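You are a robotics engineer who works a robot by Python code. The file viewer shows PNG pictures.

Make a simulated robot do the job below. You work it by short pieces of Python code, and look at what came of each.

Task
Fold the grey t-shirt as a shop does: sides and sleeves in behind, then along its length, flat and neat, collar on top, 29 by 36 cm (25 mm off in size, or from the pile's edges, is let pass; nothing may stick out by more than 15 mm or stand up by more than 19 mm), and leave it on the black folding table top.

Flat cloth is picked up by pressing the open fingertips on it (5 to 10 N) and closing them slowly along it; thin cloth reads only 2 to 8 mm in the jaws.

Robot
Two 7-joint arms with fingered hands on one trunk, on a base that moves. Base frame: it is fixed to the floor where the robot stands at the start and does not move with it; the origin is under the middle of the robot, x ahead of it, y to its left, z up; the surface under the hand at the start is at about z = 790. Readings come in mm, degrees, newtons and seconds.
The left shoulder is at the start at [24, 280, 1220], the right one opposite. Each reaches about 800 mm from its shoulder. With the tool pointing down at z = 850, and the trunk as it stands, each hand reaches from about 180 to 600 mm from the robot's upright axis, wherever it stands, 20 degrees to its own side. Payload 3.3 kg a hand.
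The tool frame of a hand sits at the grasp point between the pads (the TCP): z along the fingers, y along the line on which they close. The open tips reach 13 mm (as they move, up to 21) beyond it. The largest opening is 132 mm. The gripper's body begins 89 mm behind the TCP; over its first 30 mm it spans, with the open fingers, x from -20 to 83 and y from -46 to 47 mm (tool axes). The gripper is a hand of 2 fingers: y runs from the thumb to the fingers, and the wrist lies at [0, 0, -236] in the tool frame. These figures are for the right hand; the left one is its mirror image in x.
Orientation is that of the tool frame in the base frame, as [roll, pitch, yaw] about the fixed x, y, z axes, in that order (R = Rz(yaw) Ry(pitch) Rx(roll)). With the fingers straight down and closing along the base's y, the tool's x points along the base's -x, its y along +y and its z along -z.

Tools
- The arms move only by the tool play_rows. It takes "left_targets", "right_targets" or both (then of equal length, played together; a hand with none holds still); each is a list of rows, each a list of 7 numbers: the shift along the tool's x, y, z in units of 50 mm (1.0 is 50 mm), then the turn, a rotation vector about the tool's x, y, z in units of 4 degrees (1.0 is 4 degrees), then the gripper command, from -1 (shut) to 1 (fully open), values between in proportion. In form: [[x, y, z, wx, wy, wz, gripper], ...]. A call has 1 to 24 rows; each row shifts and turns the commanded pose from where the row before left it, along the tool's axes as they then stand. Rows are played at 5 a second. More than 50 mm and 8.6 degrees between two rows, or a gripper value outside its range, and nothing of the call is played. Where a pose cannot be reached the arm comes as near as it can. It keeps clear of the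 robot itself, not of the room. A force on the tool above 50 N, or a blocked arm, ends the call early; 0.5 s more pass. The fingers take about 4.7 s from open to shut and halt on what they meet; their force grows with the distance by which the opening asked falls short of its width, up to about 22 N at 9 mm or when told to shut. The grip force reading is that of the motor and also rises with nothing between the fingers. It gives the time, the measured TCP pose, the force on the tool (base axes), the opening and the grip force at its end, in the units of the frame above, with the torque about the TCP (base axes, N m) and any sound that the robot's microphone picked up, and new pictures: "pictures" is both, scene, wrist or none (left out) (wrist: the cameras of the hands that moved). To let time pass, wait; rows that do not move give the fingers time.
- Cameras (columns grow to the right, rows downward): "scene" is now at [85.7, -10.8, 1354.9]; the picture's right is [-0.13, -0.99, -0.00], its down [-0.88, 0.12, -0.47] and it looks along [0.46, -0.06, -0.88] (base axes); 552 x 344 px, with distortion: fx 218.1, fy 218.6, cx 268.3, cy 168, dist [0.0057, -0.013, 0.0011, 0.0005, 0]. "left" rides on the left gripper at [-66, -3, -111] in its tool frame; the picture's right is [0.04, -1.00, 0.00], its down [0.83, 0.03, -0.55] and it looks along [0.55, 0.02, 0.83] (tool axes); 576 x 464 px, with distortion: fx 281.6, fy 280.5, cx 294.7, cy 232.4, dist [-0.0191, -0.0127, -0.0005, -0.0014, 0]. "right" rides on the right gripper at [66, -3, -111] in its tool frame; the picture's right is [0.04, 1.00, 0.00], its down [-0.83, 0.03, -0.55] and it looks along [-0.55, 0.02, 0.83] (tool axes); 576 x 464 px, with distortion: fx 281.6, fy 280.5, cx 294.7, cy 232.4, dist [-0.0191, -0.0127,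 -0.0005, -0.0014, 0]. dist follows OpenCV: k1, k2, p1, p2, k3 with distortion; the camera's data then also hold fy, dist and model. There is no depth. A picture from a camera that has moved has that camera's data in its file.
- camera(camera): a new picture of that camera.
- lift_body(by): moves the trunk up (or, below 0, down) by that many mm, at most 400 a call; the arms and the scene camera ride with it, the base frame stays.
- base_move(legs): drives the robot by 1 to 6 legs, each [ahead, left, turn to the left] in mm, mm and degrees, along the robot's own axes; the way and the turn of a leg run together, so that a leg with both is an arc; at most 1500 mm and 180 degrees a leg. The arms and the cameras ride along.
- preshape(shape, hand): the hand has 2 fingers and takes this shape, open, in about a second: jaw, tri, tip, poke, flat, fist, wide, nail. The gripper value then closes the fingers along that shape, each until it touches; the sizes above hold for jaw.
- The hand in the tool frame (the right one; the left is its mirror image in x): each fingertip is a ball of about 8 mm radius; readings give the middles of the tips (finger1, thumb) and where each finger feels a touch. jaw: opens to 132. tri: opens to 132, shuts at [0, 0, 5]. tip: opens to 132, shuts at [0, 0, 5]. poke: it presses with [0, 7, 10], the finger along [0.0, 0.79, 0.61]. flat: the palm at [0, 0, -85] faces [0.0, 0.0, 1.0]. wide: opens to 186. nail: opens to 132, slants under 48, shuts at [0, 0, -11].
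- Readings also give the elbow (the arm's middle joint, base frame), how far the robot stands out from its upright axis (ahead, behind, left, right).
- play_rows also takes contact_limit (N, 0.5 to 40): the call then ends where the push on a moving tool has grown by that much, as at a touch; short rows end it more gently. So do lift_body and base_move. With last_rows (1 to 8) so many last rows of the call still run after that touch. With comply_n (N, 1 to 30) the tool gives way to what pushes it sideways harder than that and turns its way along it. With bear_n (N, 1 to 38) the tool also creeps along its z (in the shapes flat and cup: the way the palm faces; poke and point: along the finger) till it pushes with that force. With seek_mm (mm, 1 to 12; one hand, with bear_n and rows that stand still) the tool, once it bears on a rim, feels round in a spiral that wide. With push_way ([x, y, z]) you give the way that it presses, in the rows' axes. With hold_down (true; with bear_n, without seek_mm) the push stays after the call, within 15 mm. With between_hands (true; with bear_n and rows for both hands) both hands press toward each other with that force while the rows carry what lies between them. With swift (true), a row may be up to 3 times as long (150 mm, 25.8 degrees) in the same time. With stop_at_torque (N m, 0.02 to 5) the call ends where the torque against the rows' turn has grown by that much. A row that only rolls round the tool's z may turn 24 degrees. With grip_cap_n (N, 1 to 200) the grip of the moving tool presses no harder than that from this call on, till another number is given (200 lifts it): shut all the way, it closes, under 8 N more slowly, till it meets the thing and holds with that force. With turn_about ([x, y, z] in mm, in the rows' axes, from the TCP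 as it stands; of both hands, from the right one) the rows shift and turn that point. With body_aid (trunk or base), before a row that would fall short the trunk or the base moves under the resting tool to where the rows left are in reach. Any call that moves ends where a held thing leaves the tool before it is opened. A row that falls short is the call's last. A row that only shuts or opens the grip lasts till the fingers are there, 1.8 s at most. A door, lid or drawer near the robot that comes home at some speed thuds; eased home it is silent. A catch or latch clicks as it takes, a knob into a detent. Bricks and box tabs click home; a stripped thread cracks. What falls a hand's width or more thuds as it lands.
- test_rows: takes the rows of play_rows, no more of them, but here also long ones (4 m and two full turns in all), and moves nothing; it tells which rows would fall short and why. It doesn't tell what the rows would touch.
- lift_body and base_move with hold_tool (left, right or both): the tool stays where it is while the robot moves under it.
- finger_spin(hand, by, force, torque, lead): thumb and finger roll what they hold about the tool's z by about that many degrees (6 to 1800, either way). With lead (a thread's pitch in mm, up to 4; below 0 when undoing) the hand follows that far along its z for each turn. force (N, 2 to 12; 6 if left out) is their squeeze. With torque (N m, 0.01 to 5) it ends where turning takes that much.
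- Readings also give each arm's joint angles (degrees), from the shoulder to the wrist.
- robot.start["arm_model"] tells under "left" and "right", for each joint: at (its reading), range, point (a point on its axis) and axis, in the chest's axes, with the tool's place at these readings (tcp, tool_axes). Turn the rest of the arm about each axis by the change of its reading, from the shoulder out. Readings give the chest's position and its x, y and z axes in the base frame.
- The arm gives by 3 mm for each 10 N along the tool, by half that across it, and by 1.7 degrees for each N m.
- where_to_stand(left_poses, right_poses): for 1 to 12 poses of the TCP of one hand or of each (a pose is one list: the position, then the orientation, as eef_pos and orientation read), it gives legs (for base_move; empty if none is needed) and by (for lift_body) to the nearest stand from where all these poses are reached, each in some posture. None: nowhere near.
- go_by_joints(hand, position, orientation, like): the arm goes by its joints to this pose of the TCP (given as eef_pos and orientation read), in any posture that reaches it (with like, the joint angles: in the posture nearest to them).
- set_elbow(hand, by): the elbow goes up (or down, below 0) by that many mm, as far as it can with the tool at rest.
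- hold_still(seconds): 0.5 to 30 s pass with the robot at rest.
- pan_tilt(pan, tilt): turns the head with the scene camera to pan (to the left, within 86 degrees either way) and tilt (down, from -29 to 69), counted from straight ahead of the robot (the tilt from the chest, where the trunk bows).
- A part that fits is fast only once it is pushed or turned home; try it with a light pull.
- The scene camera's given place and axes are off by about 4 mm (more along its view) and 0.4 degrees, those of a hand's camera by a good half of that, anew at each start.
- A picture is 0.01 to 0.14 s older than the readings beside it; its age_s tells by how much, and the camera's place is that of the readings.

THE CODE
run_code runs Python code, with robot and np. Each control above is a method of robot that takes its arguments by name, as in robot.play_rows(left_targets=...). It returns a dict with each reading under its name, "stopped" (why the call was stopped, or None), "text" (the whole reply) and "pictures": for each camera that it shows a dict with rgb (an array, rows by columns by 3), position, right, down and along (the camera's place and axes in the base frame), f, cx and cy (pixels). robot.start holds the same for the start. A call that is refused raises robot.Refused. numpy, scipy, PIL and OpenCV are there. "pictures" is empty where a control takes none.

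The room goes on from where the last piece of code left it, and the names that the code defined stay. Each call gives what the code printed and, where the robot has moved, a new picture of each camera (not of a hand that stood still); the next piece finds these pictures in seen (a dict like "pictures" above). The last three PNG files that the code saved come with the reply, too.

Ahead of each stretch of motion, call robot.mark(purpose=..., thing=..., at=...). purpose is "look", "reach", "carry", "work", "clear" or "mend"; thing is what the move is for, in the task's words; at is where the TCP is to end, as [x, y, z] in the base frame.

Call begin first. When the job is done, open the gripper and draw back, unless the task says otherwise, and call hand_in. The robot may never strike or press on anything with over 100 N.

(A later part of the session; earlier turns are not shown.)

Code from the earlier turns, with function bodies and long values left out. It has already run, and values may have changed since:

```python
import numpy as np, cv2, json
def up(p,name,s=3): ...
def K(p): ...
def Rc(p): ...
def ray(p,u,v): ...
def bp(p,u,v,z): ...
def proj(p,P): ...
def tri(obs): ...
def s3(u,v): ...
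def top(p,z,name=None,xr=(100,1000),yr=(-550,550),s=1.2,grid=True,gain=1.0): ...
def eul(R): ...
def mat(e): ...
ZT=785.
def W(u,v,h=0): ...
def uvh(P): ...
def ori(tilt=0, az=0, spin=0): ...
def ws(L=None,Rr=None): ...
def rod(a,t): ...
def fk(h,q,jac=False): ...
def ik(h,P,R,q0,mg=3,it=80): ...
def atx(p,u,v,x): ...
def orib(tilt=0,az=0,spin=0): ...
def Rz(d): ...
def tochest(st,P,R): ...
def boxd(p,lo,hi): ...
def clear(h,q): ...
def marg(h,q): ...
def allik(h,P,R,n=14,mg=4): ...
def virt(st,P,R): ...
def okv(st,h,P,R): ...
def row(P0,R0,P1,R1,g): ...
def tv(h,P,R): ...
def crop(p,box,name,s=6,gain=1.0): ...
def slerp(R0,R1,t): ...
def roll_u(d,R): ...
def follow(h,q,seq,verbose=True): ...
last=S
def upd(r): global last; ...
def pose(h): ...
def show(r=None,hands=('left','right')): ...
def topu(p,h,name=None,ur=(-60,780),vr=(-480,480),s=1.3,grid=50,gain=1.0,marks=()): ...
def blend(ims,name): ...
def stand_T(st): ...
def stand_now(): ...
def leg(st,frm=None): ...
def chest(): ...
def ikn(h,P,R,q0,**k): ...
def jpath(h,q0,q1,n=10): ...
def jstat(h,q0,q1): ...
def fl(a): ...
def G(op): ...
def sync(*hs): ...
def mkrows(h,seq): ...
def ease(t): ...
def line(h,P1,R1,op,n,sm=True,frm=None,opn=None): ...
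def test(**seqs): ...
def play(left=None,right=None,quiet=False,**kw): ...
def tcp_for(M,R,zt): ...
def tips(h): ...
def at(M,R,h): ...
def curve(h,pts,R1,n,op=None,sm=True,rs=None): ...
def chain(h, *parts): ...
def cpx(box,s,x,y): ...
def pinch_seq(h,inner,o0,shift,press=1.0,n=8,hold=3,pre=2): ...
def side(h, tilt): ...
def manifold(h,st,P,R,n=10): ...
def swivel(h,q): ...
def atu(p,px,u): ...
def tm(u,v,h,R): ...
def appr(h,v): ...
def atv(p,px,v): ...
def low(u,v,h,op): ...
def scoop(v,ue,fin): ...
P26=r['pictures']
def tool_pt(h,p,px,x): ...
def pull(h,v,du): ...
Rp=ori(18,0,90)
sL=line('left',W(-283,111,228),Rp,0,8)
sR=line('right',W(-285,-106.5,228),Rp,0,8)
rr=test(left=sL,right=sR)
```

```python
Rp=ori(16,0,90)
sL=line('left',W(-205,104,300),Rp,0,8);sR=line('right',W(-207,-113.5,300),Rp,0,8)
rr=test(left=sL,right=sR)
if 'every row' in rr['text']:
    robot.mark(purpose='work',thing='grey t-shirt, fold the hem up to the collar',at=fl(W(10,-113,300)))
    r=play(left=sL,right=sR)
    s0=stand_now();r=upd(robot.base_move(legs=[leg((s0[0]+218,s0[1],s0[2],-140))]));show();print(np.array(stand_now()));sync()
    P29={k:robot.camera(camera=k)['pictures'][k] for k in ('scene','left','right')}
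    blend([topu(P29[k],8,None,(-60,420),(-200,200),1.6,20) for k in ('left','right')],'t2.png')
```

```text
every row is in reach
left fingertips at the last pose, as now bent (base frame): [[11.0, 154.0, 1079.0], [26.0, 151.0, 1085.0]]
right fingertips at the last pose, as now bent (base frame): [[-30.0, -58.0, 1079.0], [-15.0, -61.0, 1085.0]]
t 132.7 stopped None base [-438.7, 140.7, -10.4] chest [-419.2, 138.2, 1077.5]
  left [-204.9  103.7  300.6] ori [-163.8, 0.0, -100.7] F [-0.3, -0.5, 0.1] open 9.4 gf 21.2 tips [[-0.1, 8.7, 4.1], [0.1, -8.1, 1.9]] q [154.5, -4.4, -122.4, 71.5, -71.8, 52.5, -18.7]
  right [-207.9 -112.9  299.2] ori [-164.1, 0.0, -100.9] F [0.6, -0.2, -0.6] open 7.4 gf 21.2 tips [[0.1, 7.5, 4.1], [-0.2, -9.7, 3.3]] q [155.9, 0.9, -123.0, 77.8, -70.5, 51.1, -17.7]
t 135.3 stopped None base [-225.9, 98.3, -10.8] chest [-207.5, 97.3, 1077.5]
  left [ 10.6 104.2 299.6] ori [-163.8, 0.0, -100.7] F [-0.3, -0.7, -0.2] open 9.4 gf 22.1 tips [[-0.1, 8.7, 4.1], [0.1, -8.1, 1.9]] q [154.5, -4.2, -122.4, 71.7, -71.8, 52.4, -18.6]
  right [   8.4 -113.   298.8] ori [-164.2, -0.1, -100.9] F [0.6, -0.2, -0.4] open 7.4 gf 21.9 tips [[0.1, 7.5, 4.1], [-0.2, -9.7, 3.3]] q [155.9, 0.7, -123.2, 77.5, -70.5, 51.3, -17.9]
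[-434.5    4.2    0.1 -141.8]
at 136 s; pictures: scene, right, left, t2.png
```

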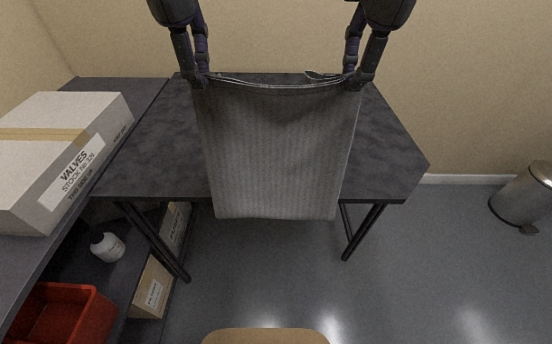

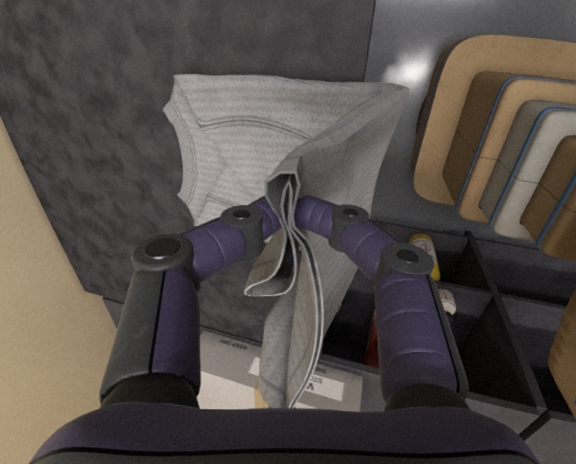

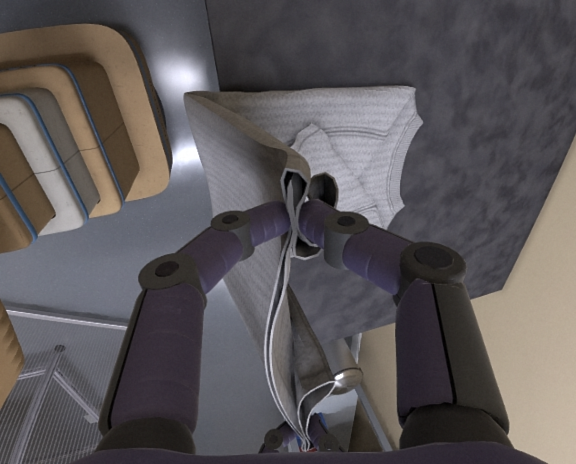

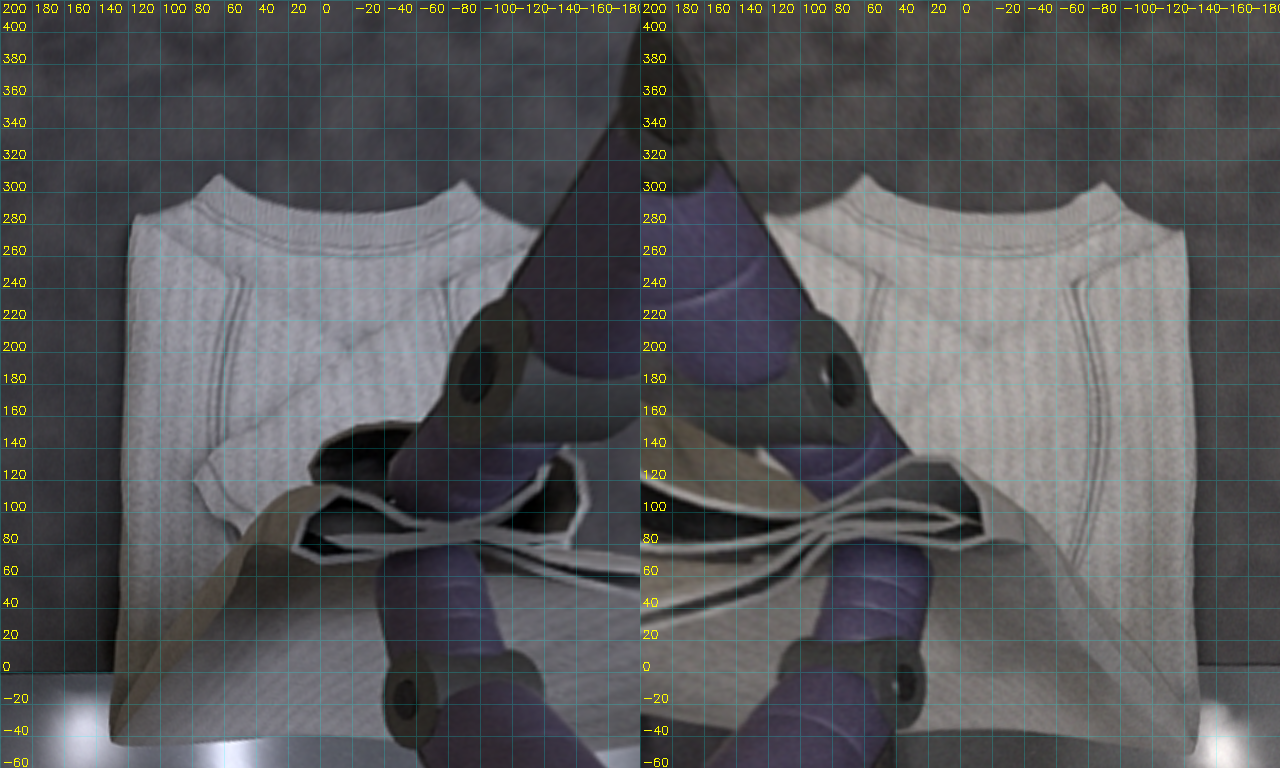

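```python
crop(P29['left'],(230,110,400,450),'c1.png',3.4,1.3);crop(P29['right'],(190,140,370,420),'c2.png',4,1.3);crop(P29['scene'],(170,40,400,130),'c3.png',6,1.3)
```

```text
at 136 s; pictures: c1.png, c2.png, c3.png
```

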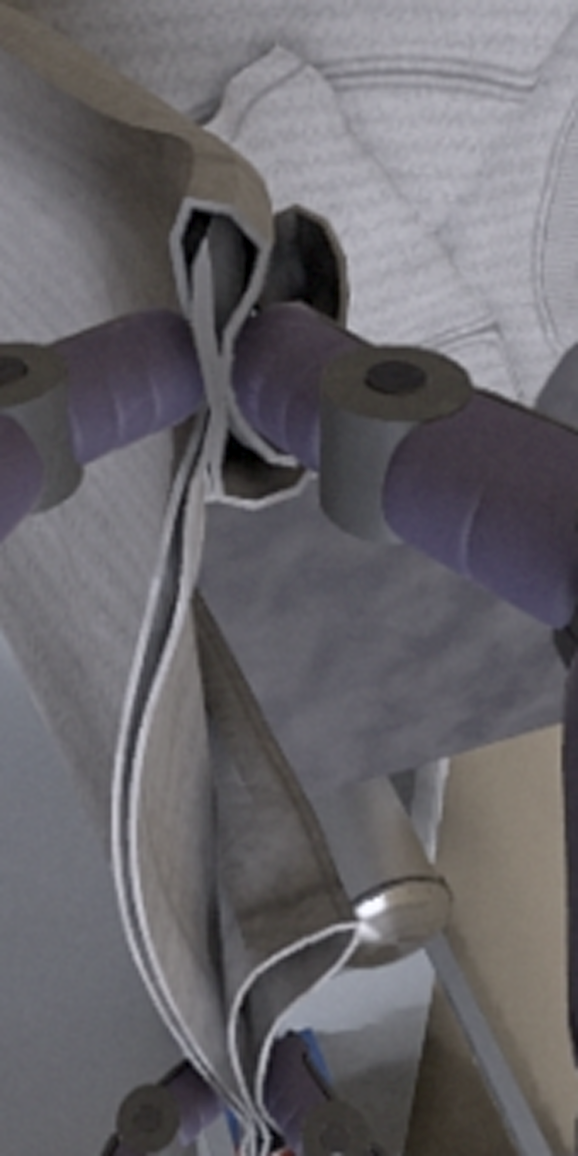

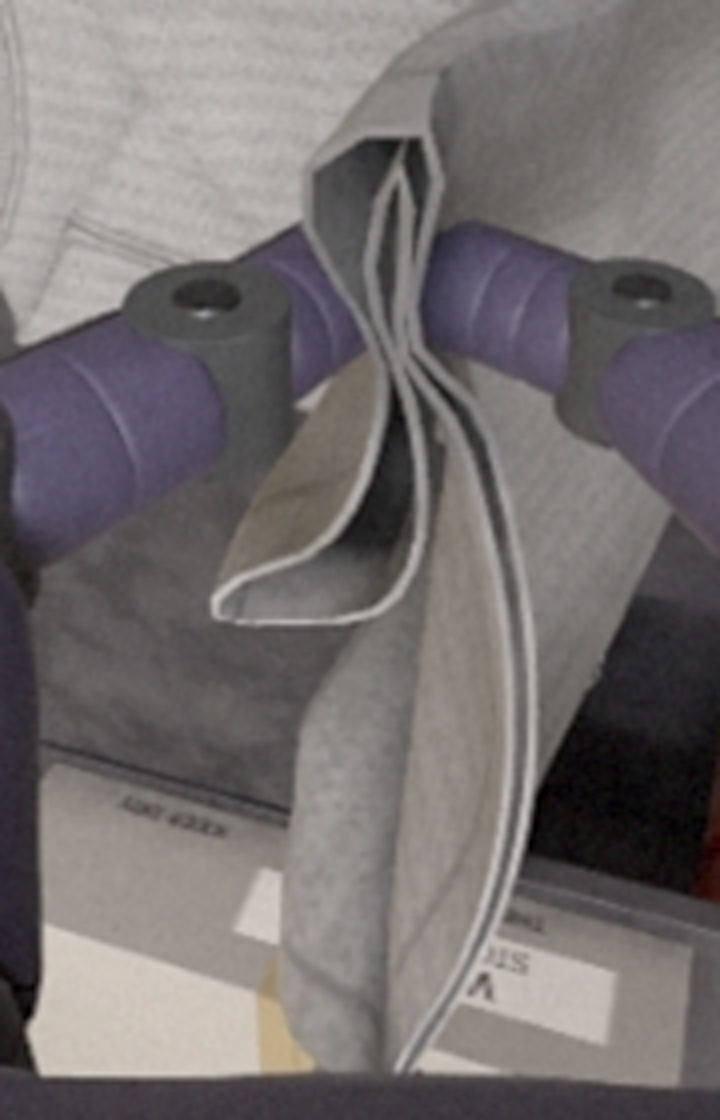

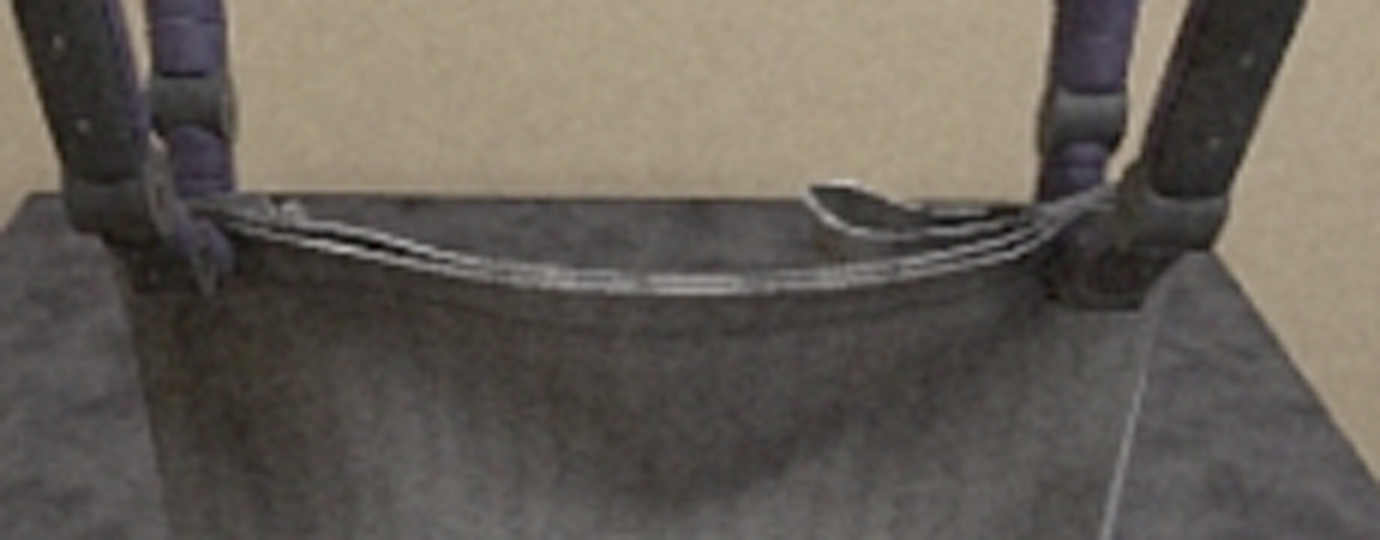

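```python
Rp=ori(18,0,90)
sL=line('left',W(104,102,222),Rp,0,8);sR=line('right',W(100,-116,222),Rp,0,8)
rr=test(left=sL,right=sR)
sF=(-160,-5,0,-140)
for h,v in (('left',102),('right',-116)):
    follow(h,np.array(last[h+'_joint angles']),[((-434,4,0,-140),W(102,v,222),Rp),((-300,0,0,-140),W(102,v,222),Rp),((-190,0,0,-140),W(102,v,222),Rp),(sF,W(102,v,222),Rp),(sF,W(200,v,120),ori(0,0,90)),(sF,W(250,v,70),ori(-12,0,90)),(sF,W(285,v,30),ori(-12,0,90))])
```

```text
every row is in reach
left fingertips at the last pose, as now bent (base frame): [[314.0, 94.0, 1001.0], [330.0, 91.0, 1008.0]]
right fingertips at the last pose, as now bent (base frame): [[271.0, -119.0, 1002.0], [287.0, -122.0, 1008.0]]
   [102. 102. 222.] [ 137.6   -9.7 -132.4   56.8  -62.6   45.9  -21.8] err 0 marg 13 clr 66 elb [-182.1  214.7  475.3]
   [102. 102. 222.] [ 146.8    7.9 -108.5  101.8  -69.8   31.     3.8] err 0 marg 14 clr 114 elb [-82.8 293.8 520.8]
   [102. 102. 222.] [152.6  12.2 -93.1 125.6 -69.2  35.   28.8] err 0 marg 15 clr 77 elb [ -3.8 314.4 540.7]
   [102. 102. 222.] [154.4  13.4 -88.5 131.4 -67.7  37.6  36.1] err 0 marg 13 clr 49 elb [ 15.7 315.6 546. ]
   [200. 102. 120.] [ 132.4    8.3 -111.6  103.3  -66.    33.5    4.9] err 0 marg 18 clr 110 elb [108.5 291.3 467. ]
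   [250. 102.  70.] [ 122.1   -3.7 -127.3   71.8  -65.3   50.   -17. ] err 0 marg 19 clr 83 elb [136.5 234.2 414.7]
   [285. 102.  30.] [ 114.6  -10.6 -137.4   56.   -61.3   55.4  -22.8] err 0 marg 10 clr 74 elb [145.3 202.9 373.9]
   [ 102. -116.  222.] [ 138.6   -5.3 -132.1   61.8  -61.4   43.7  -21.6] err 0 marg 15 clr 75 elb [-182.2 -228.2  483.1]
   [ 102. -116.  222.] [ 148.1   10.2 -110.5  104.3  -67.8   31.1    3.8] err 0 marg 16 clr 118 elb [ -87.7 -305.6  524.6]
   [ 102. -116.  222.] [154.2  15.  -95.2 128.  -67.2  35.2  28.5] err 0 marg 16 clr 77 elb [ -10.8 -328.1  543.6]
   [ 102. -116.  222.] [155.8  14.4 -90.1 132.2 -65.7  37.6  36.3] err 0 marg 12 clr 49 elb [  10.2 -329.8  549.2]
   [ 200. -116.  120.] [ 133.3    8.8 -112.9  104.1  -64.4   33.7    5.2] err 0 marg 20 clr 109 elb [ 106.3 -303.9  470.6]
   [ 250. -116.   70.] [ 122.6   -3.  -128.    72.9  -63.8   50.   -16.2] err 0 marg 19 clr 82 elb [ 136.2 -247.6  417.5]
   [ 285. -116.   30.] [ 115.    -9.7 -137.5   57.4  -60.2   55.1  -22. ] err 0 marg 9 clr 74 elb [ 145.9 -217.1  376.5]
at 136 s; pictures: scene
```

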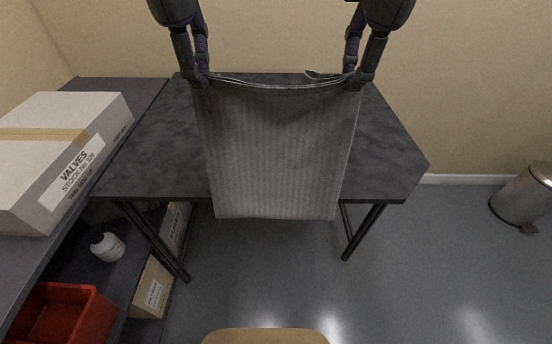

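```python
Rp=ori(20,0,90)
sL=line('left',W(117,102,208),Rp,0,9);sR=line('right',W(113,-116,208),Rp,0,9)
rr=test(left=sL,right=sR)
if 'every row' in rr['text']:
    robot.mark(purpose='work',thing='grey t-shirt, fold the hem up to the collar',at=fl(sR[-1][0]))
    r=play(left=sL,right=sR)
    r=upd(robot.base_move(legs=[leg((-172,-6,0,-140))],hold_tool='both'));show();print(np.array(stand_now()));sync()
    P30={k:robot.camera(camera=k)['pictures'][k] for k in ('scene','left','right')}
    up(P30['left'],'l.png',2);up(P30['right'],'r.png',2)
```

```text
every row is in reach
left fingertips at the last pose, as now bent (base frame): [[327.0, 91.0, 986.0], [342.0, 88.0, 994.0]]
right fingertips at the last pose, as now bent (base frame): [[284.0, -122.0, 987.0], [299.0, -125.0, 994.0]]
t 138.8 stopped None base [-226.1, 98.3, -10.8] chest [-207.1, 97.2, 1077.5]
  left [116.6 101.8 208.1] ori [-160.1, 0.2, -101.2] F [-0.3, -0.3, 0.0] open 9.4 gf 22.6 tips [[-0.1, 8.7, 4.1], [0.1, -8.1, 1.9]] q [136.1, -10.0, -131.7, 56.9, -61.2, 42.1, -20.9]
  right [ 112.9 -115.6  207.7] ori [-159.9, -0.2, -100.8] F [0.4, -0.3, -0.4] open 7.4 gf 21.2 tips [[0.1, 7.5, 4.1], [-0.2, -9.7, 3.3]] q [138.1, -2.8, -130.2, 66.1, -60.7, 37.7, -19.5]
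t 144.7 stopped None base [28.0, 42.3, -10.9] chest [43.9, 40.1, 1077.6]
  left [113.2 101.7 207.7] ori [-160.0, 0.2, -101.3] F [0.0, -0.4, 0.3] open 9.4 gf 22.3 tips [[-0.1, 8.7, 4.1], [0.1, -8.1, 1.9]] q [153.7, 11.6, -93.2, 130.3, -66.5, 31.9, 33.7]
  right [ 108.4 -115.6  207.7] ori [-160.3, -0.1, -101.0] F [0.4, -0.3, -0.4] open 7.4 gf 22.2 tips [[0.1, 7.5, 4.1], [-0.2, -9.7, 3.3]] q [156.1, 13.7, -94.9, 132.9, -63.8, 33.0, 35.4]
[-174.6   -2.8    0.  -141.7]
at 145 s; pictures: scene, right, left, l.png, r.png
```

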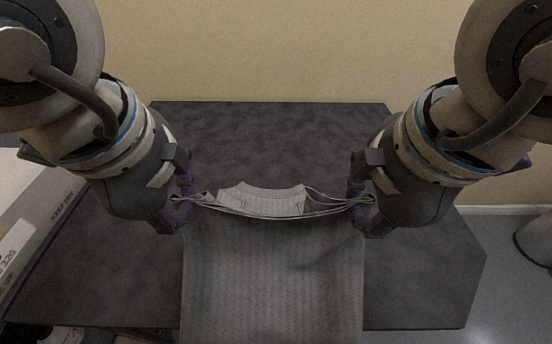

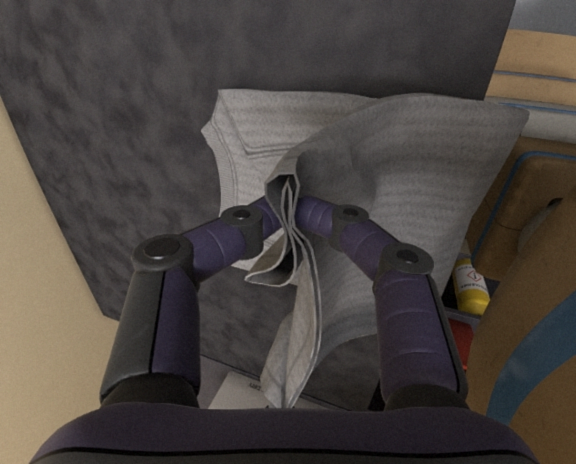

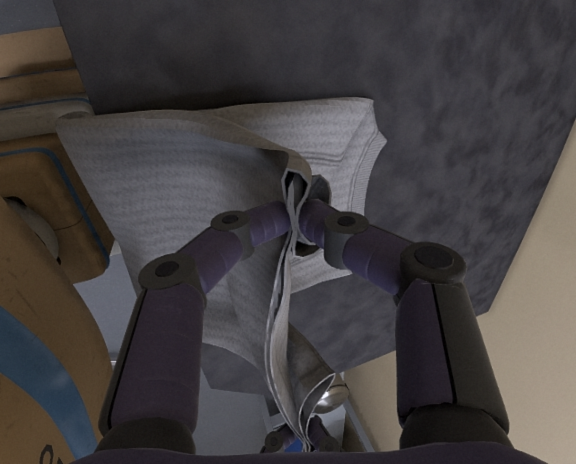

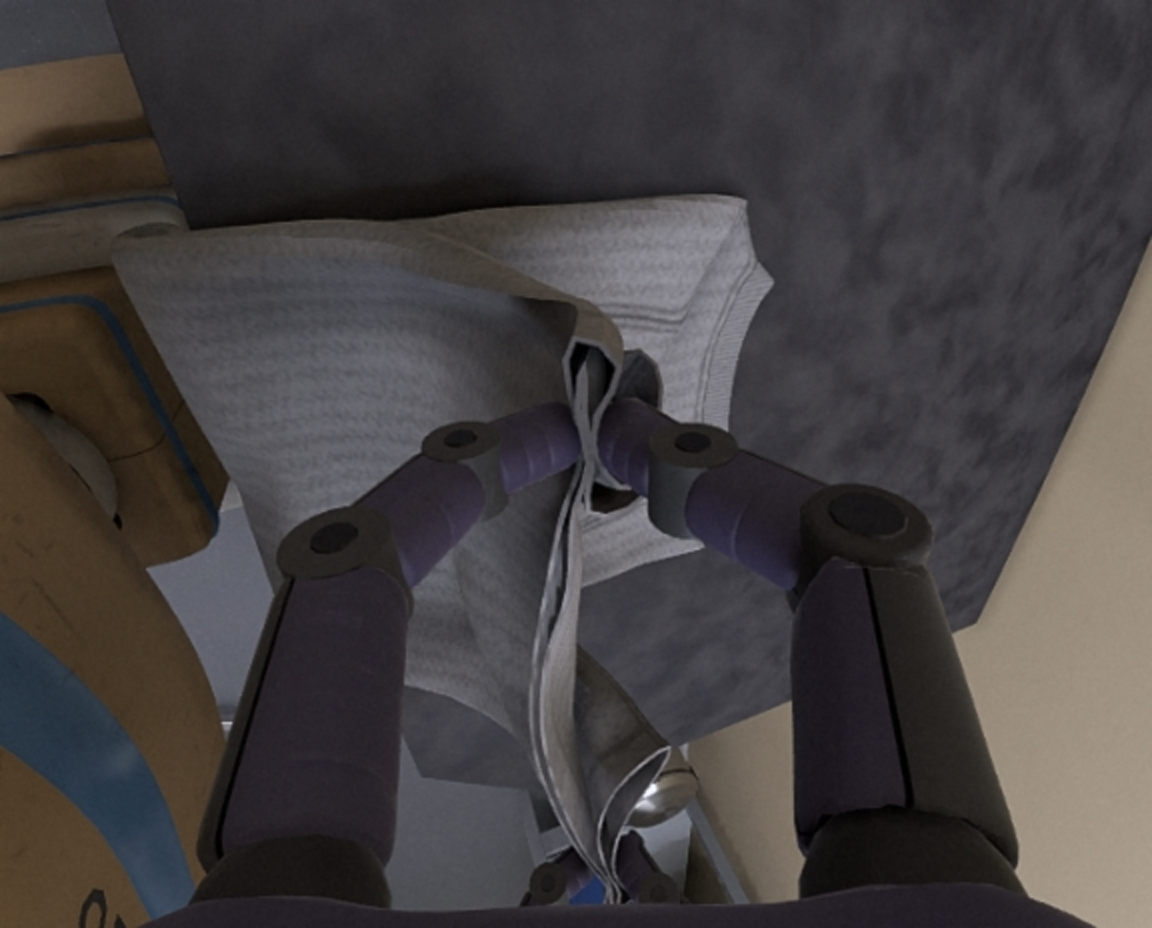

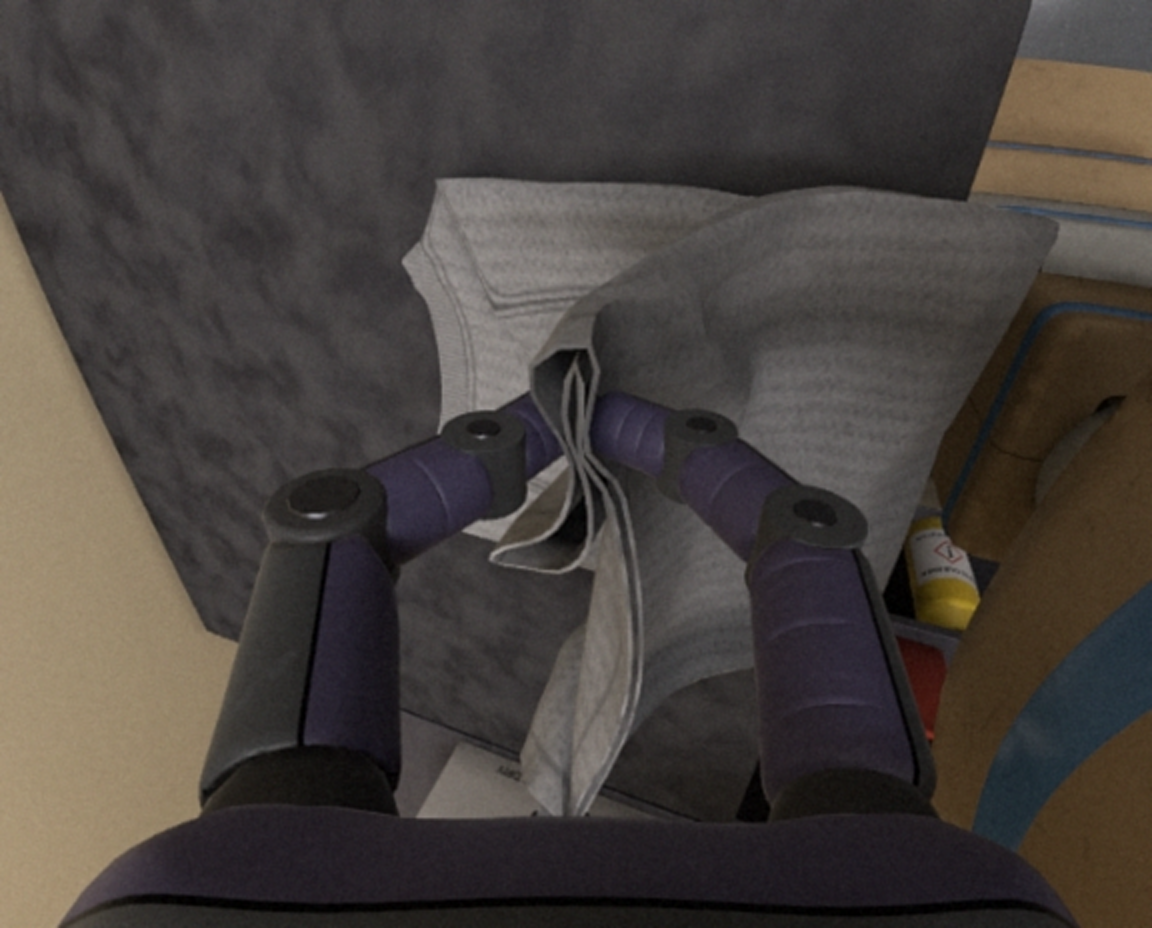

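```python
L,Rr=P30['left'],P30['right']
print('L neck',uvh(bp(L,*s2_(774,283),ZT+9)) if False else uvh(bp(L,386.7,141.2,ZT+9)),'L sh',uvh(bp(L,373,99.5,ZT+18)),'R neck',uvh(bp(Rr,200.5,131,ZT+9)),'R sh',uvh(bp(Rr,219,89.5,ZT+18)))
print('fold L',uvh(bp(L,56,121,ZT+15)),'fold R',uvh(bp(Rr,529,113,ZT+15)),'edge',uvh(bp(L,85,90,790)),uvh(bp(Rr,490,75,790)))
Rp=ori(-10,0,90)
sL=curve('left',[W(185,102,145),W(243,102,82)],Rp,12);sR=curve('right',[W(181,-117,145),W(239,-117,82)],Rp,12)
rr=test(left=sL,right=sR)
if 'every row' in rr['text']:
    robot.mark(purpose='work',thing='grey t-shirt, fold the hem up to the collar',at=fl(sR[-1][0]))
    r=play(left=sL,right=sR,pictures='both');P31=r['pictures']
    up(P31['left'],'l.png',2);up(P31['right'],'r.png',2);crop(P31['scene'],(150,130,400,344),'c1.png',4.5,1.2)
```

```text
L neck [311.1  61.8   9. ] L sh [278.4 115.5  18. ] R neck [305.1 -89.3   9. ] R sh [ 266.6 -140.4   18. ]
fold L [-27.6 128.9  15. ] fold R [ -29.4 -147.8   15. ] edge [  0.1 148.8   5. ] [   7.8 -172.4    5. ]
every row is in reach
left fingertips at the last pose, as now bent (base frame): [[449.0, 68.0, 865.0], [466.0, 64.0, 864.0]]
right fingertips at the last pose, as now bent (base frame): [[406.0, -147.0, 865.0], [423.0, -150.0, 863.0]]
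t 147.6 stopped None base [27.8, 42.3, -10.9] chest [46.2, 39.6, 1077.5]
  left [244.1 101.8  81.9] ori [170.3, 0.0, -100.9] F [0.3, -0.4, 0.1] open 9.4 gf 21.8 tips [[-0.1, 8.7, 4.1], [-0.1, -6.7, 2.4]] q [125.0, -3.7, -126.6, 73.2, -64.5, 49.4, -15.4]
  right [ 239.7 -117.3   82.2] ori [170.2, -0.1, -101.0] F [0.1, 0.1, -0.3] open 7.4 gf 22.0 tips [[0.1, 7.5, 4.1], [-0.2, -9.7, 3.3]] q [126.3, -0.7, -127.0, 77.8, -62.9, 48.3, -13.5]
at 148 s; pictures: scene, right, left, l.png, r.png, c1.png
```

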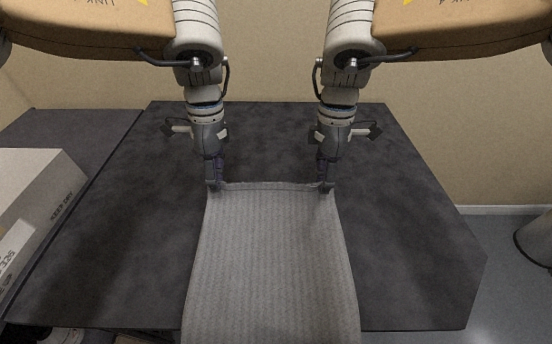

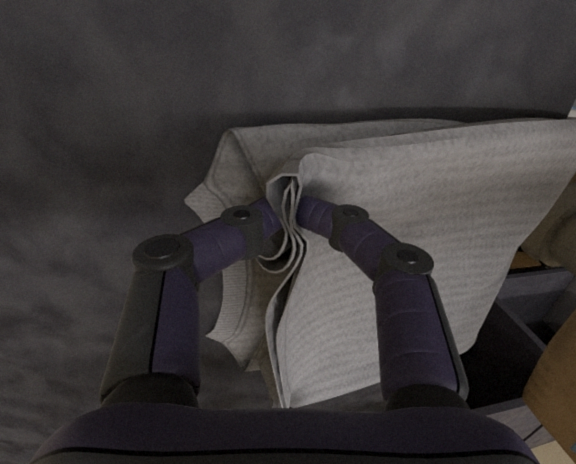

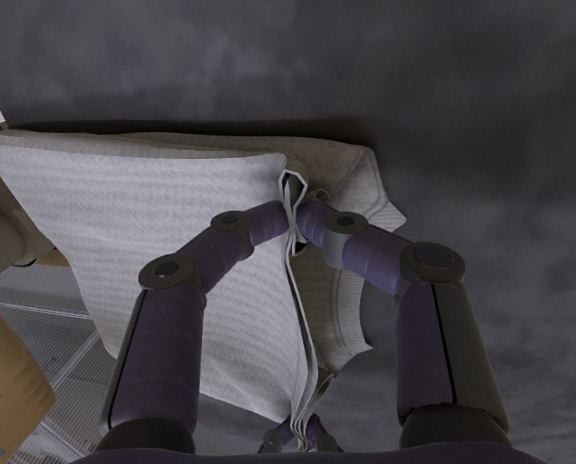

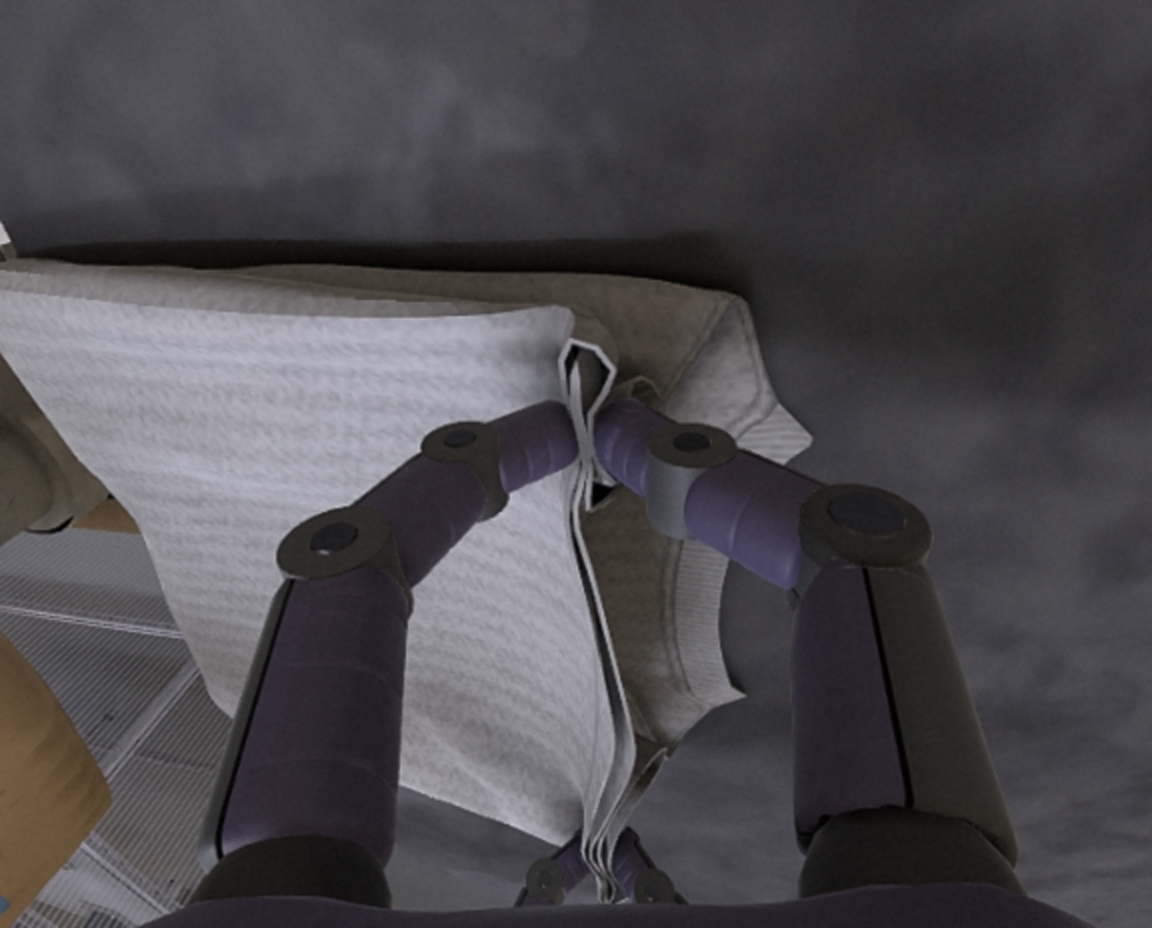

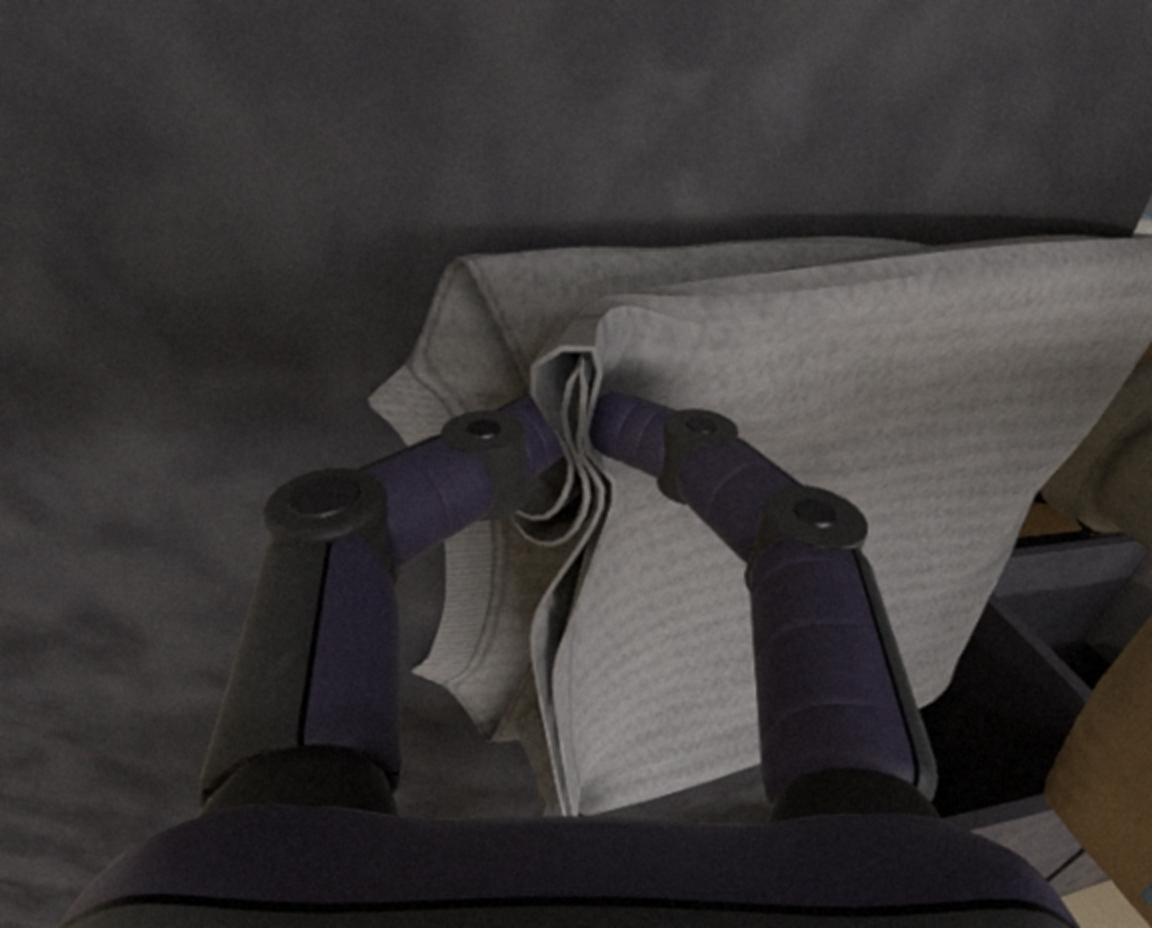

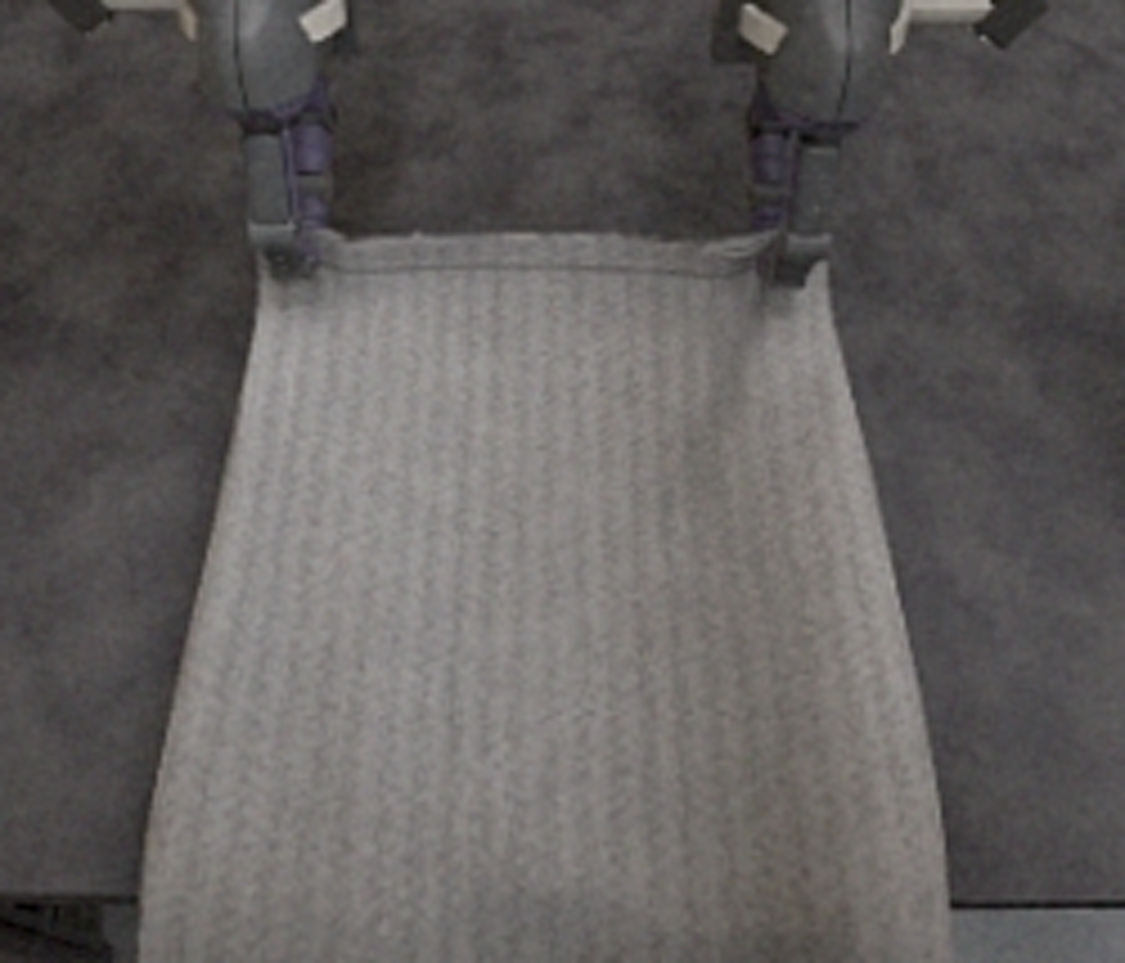

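```python
Rp=ori(-13,0,90)
sL=curve('left',[W(262,80,78),W(273,68,62),W(276,70,48)],Rp,8);sR=curve('right',[W(257,-97,78),W(268,-86,62),W(271,-88,48)],Rp,8)
rr=test(left=sL,right=sR)
if 'every row' in rr['text']:
    robot.mark(purpose='work',thing='grey t-shirt, lay the hem on the collar',at=fl(W(275,-120,32)))
    r=play(left=sL,right=sR,pictures='both');P32=r['pictures']
    crop(P32['left'],(200,110,480,460),'c1.png',3.2,1.3);crop(P32['right'],(120,110,400,460),'c2.png',3.2,1.3);crop(P32['scene'],(180,140,370,260),'c3.png',6,1.2)
```

```text
left hand would fall short: row 5, 6 (row 5: the arm would meet the robot's body; short by 11.0 mm and 0.0 degrees; the last pose is in reach with the trunk moved by 50.0 mm; with body_aid the robot looks for a place from which the rows are in reach)
left fingertips at the last pose, as now bent (base frame): [[476.0, 30.0, 831.0], [491.0, 27.0, 830.0]]
right fingertips at the last pose, as now bent (base frame): [[443.0, -124.0, 831.0], [459.0, -127.0, 828.0]]
at 148 s; pictures: scene
```

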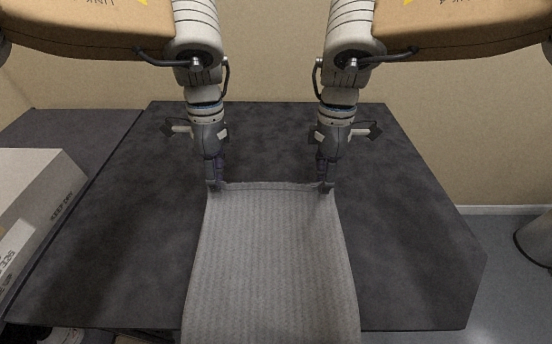

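```python
RpL=roll_u(-5,ori(-7,0,90));RpR=roll_u(5,ori(-7,0,90))
sL=curve('left',[W(262,82,78),W(273,70,62),W(276,72,48)],RpL,8);sR=curve('right',[W(257,-98,78),W(268,-88,62),W(271,-90,48)],RpR,8)
rr=test(left=sL,right=sR)
if 'every row' in rr['text']:
    robot.mark(purpose='work',thing='grey t-shirt, lay the hem on the collar',at=fl(W(275,-120,32)))
    r=play(left=sL,right=sR,pictures='both');P32=r['pictures']
    crop(P32['left'],(200,110,480,460),'c1.png',3.2,1.3);crop(P32['right'],(120,110,400,460),'c2.png',3.2,1.3);crop(P32['scene'],(180,140,370,260),'c3.png',6,1.2)
```

```text
every row is in reach
left fingertips at the last pose, as now bent (base frame): [[476.0, 31.0, 830.0], [492.0, 28.0, 830.0]]
right fingertips at the last pose, as now bent (base frame): [[443.0, -126.0, 830.0], [460.0, -129.0, 829.0]]
t 150.2 stopped None base [27.8, 42.3, -10.9] chest [46.2, 39.4, 1077.5]
  left [276.2  71.6  47.9] ori [173.0, -4.8, -101.1] F [-0.1, -0.5, 0.2] open 9.4 gf 21.7 tips [[-0.1, 8.7, 4.1], [-0.1, -6.7, 2.4]] q [118.2, -6.6, -127.9, 63.9, -59.1, 46.7, -16.4]
  right [271.7 -89.9  47.9] ori [173.0, 5.0, -100.8] F [0.3, -0.6, -0.3] open 7.4 gf 22.1 tips [[0.1, 7.5, 4.1], [-0.2, -9.7, 3.3]] q [119.5, -2.3, -127.4, 70.2, -57.6, 44.3, -14.4]
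at 150 s; pictures: scene, right, left, c1.png, c2.png, c3.png
```

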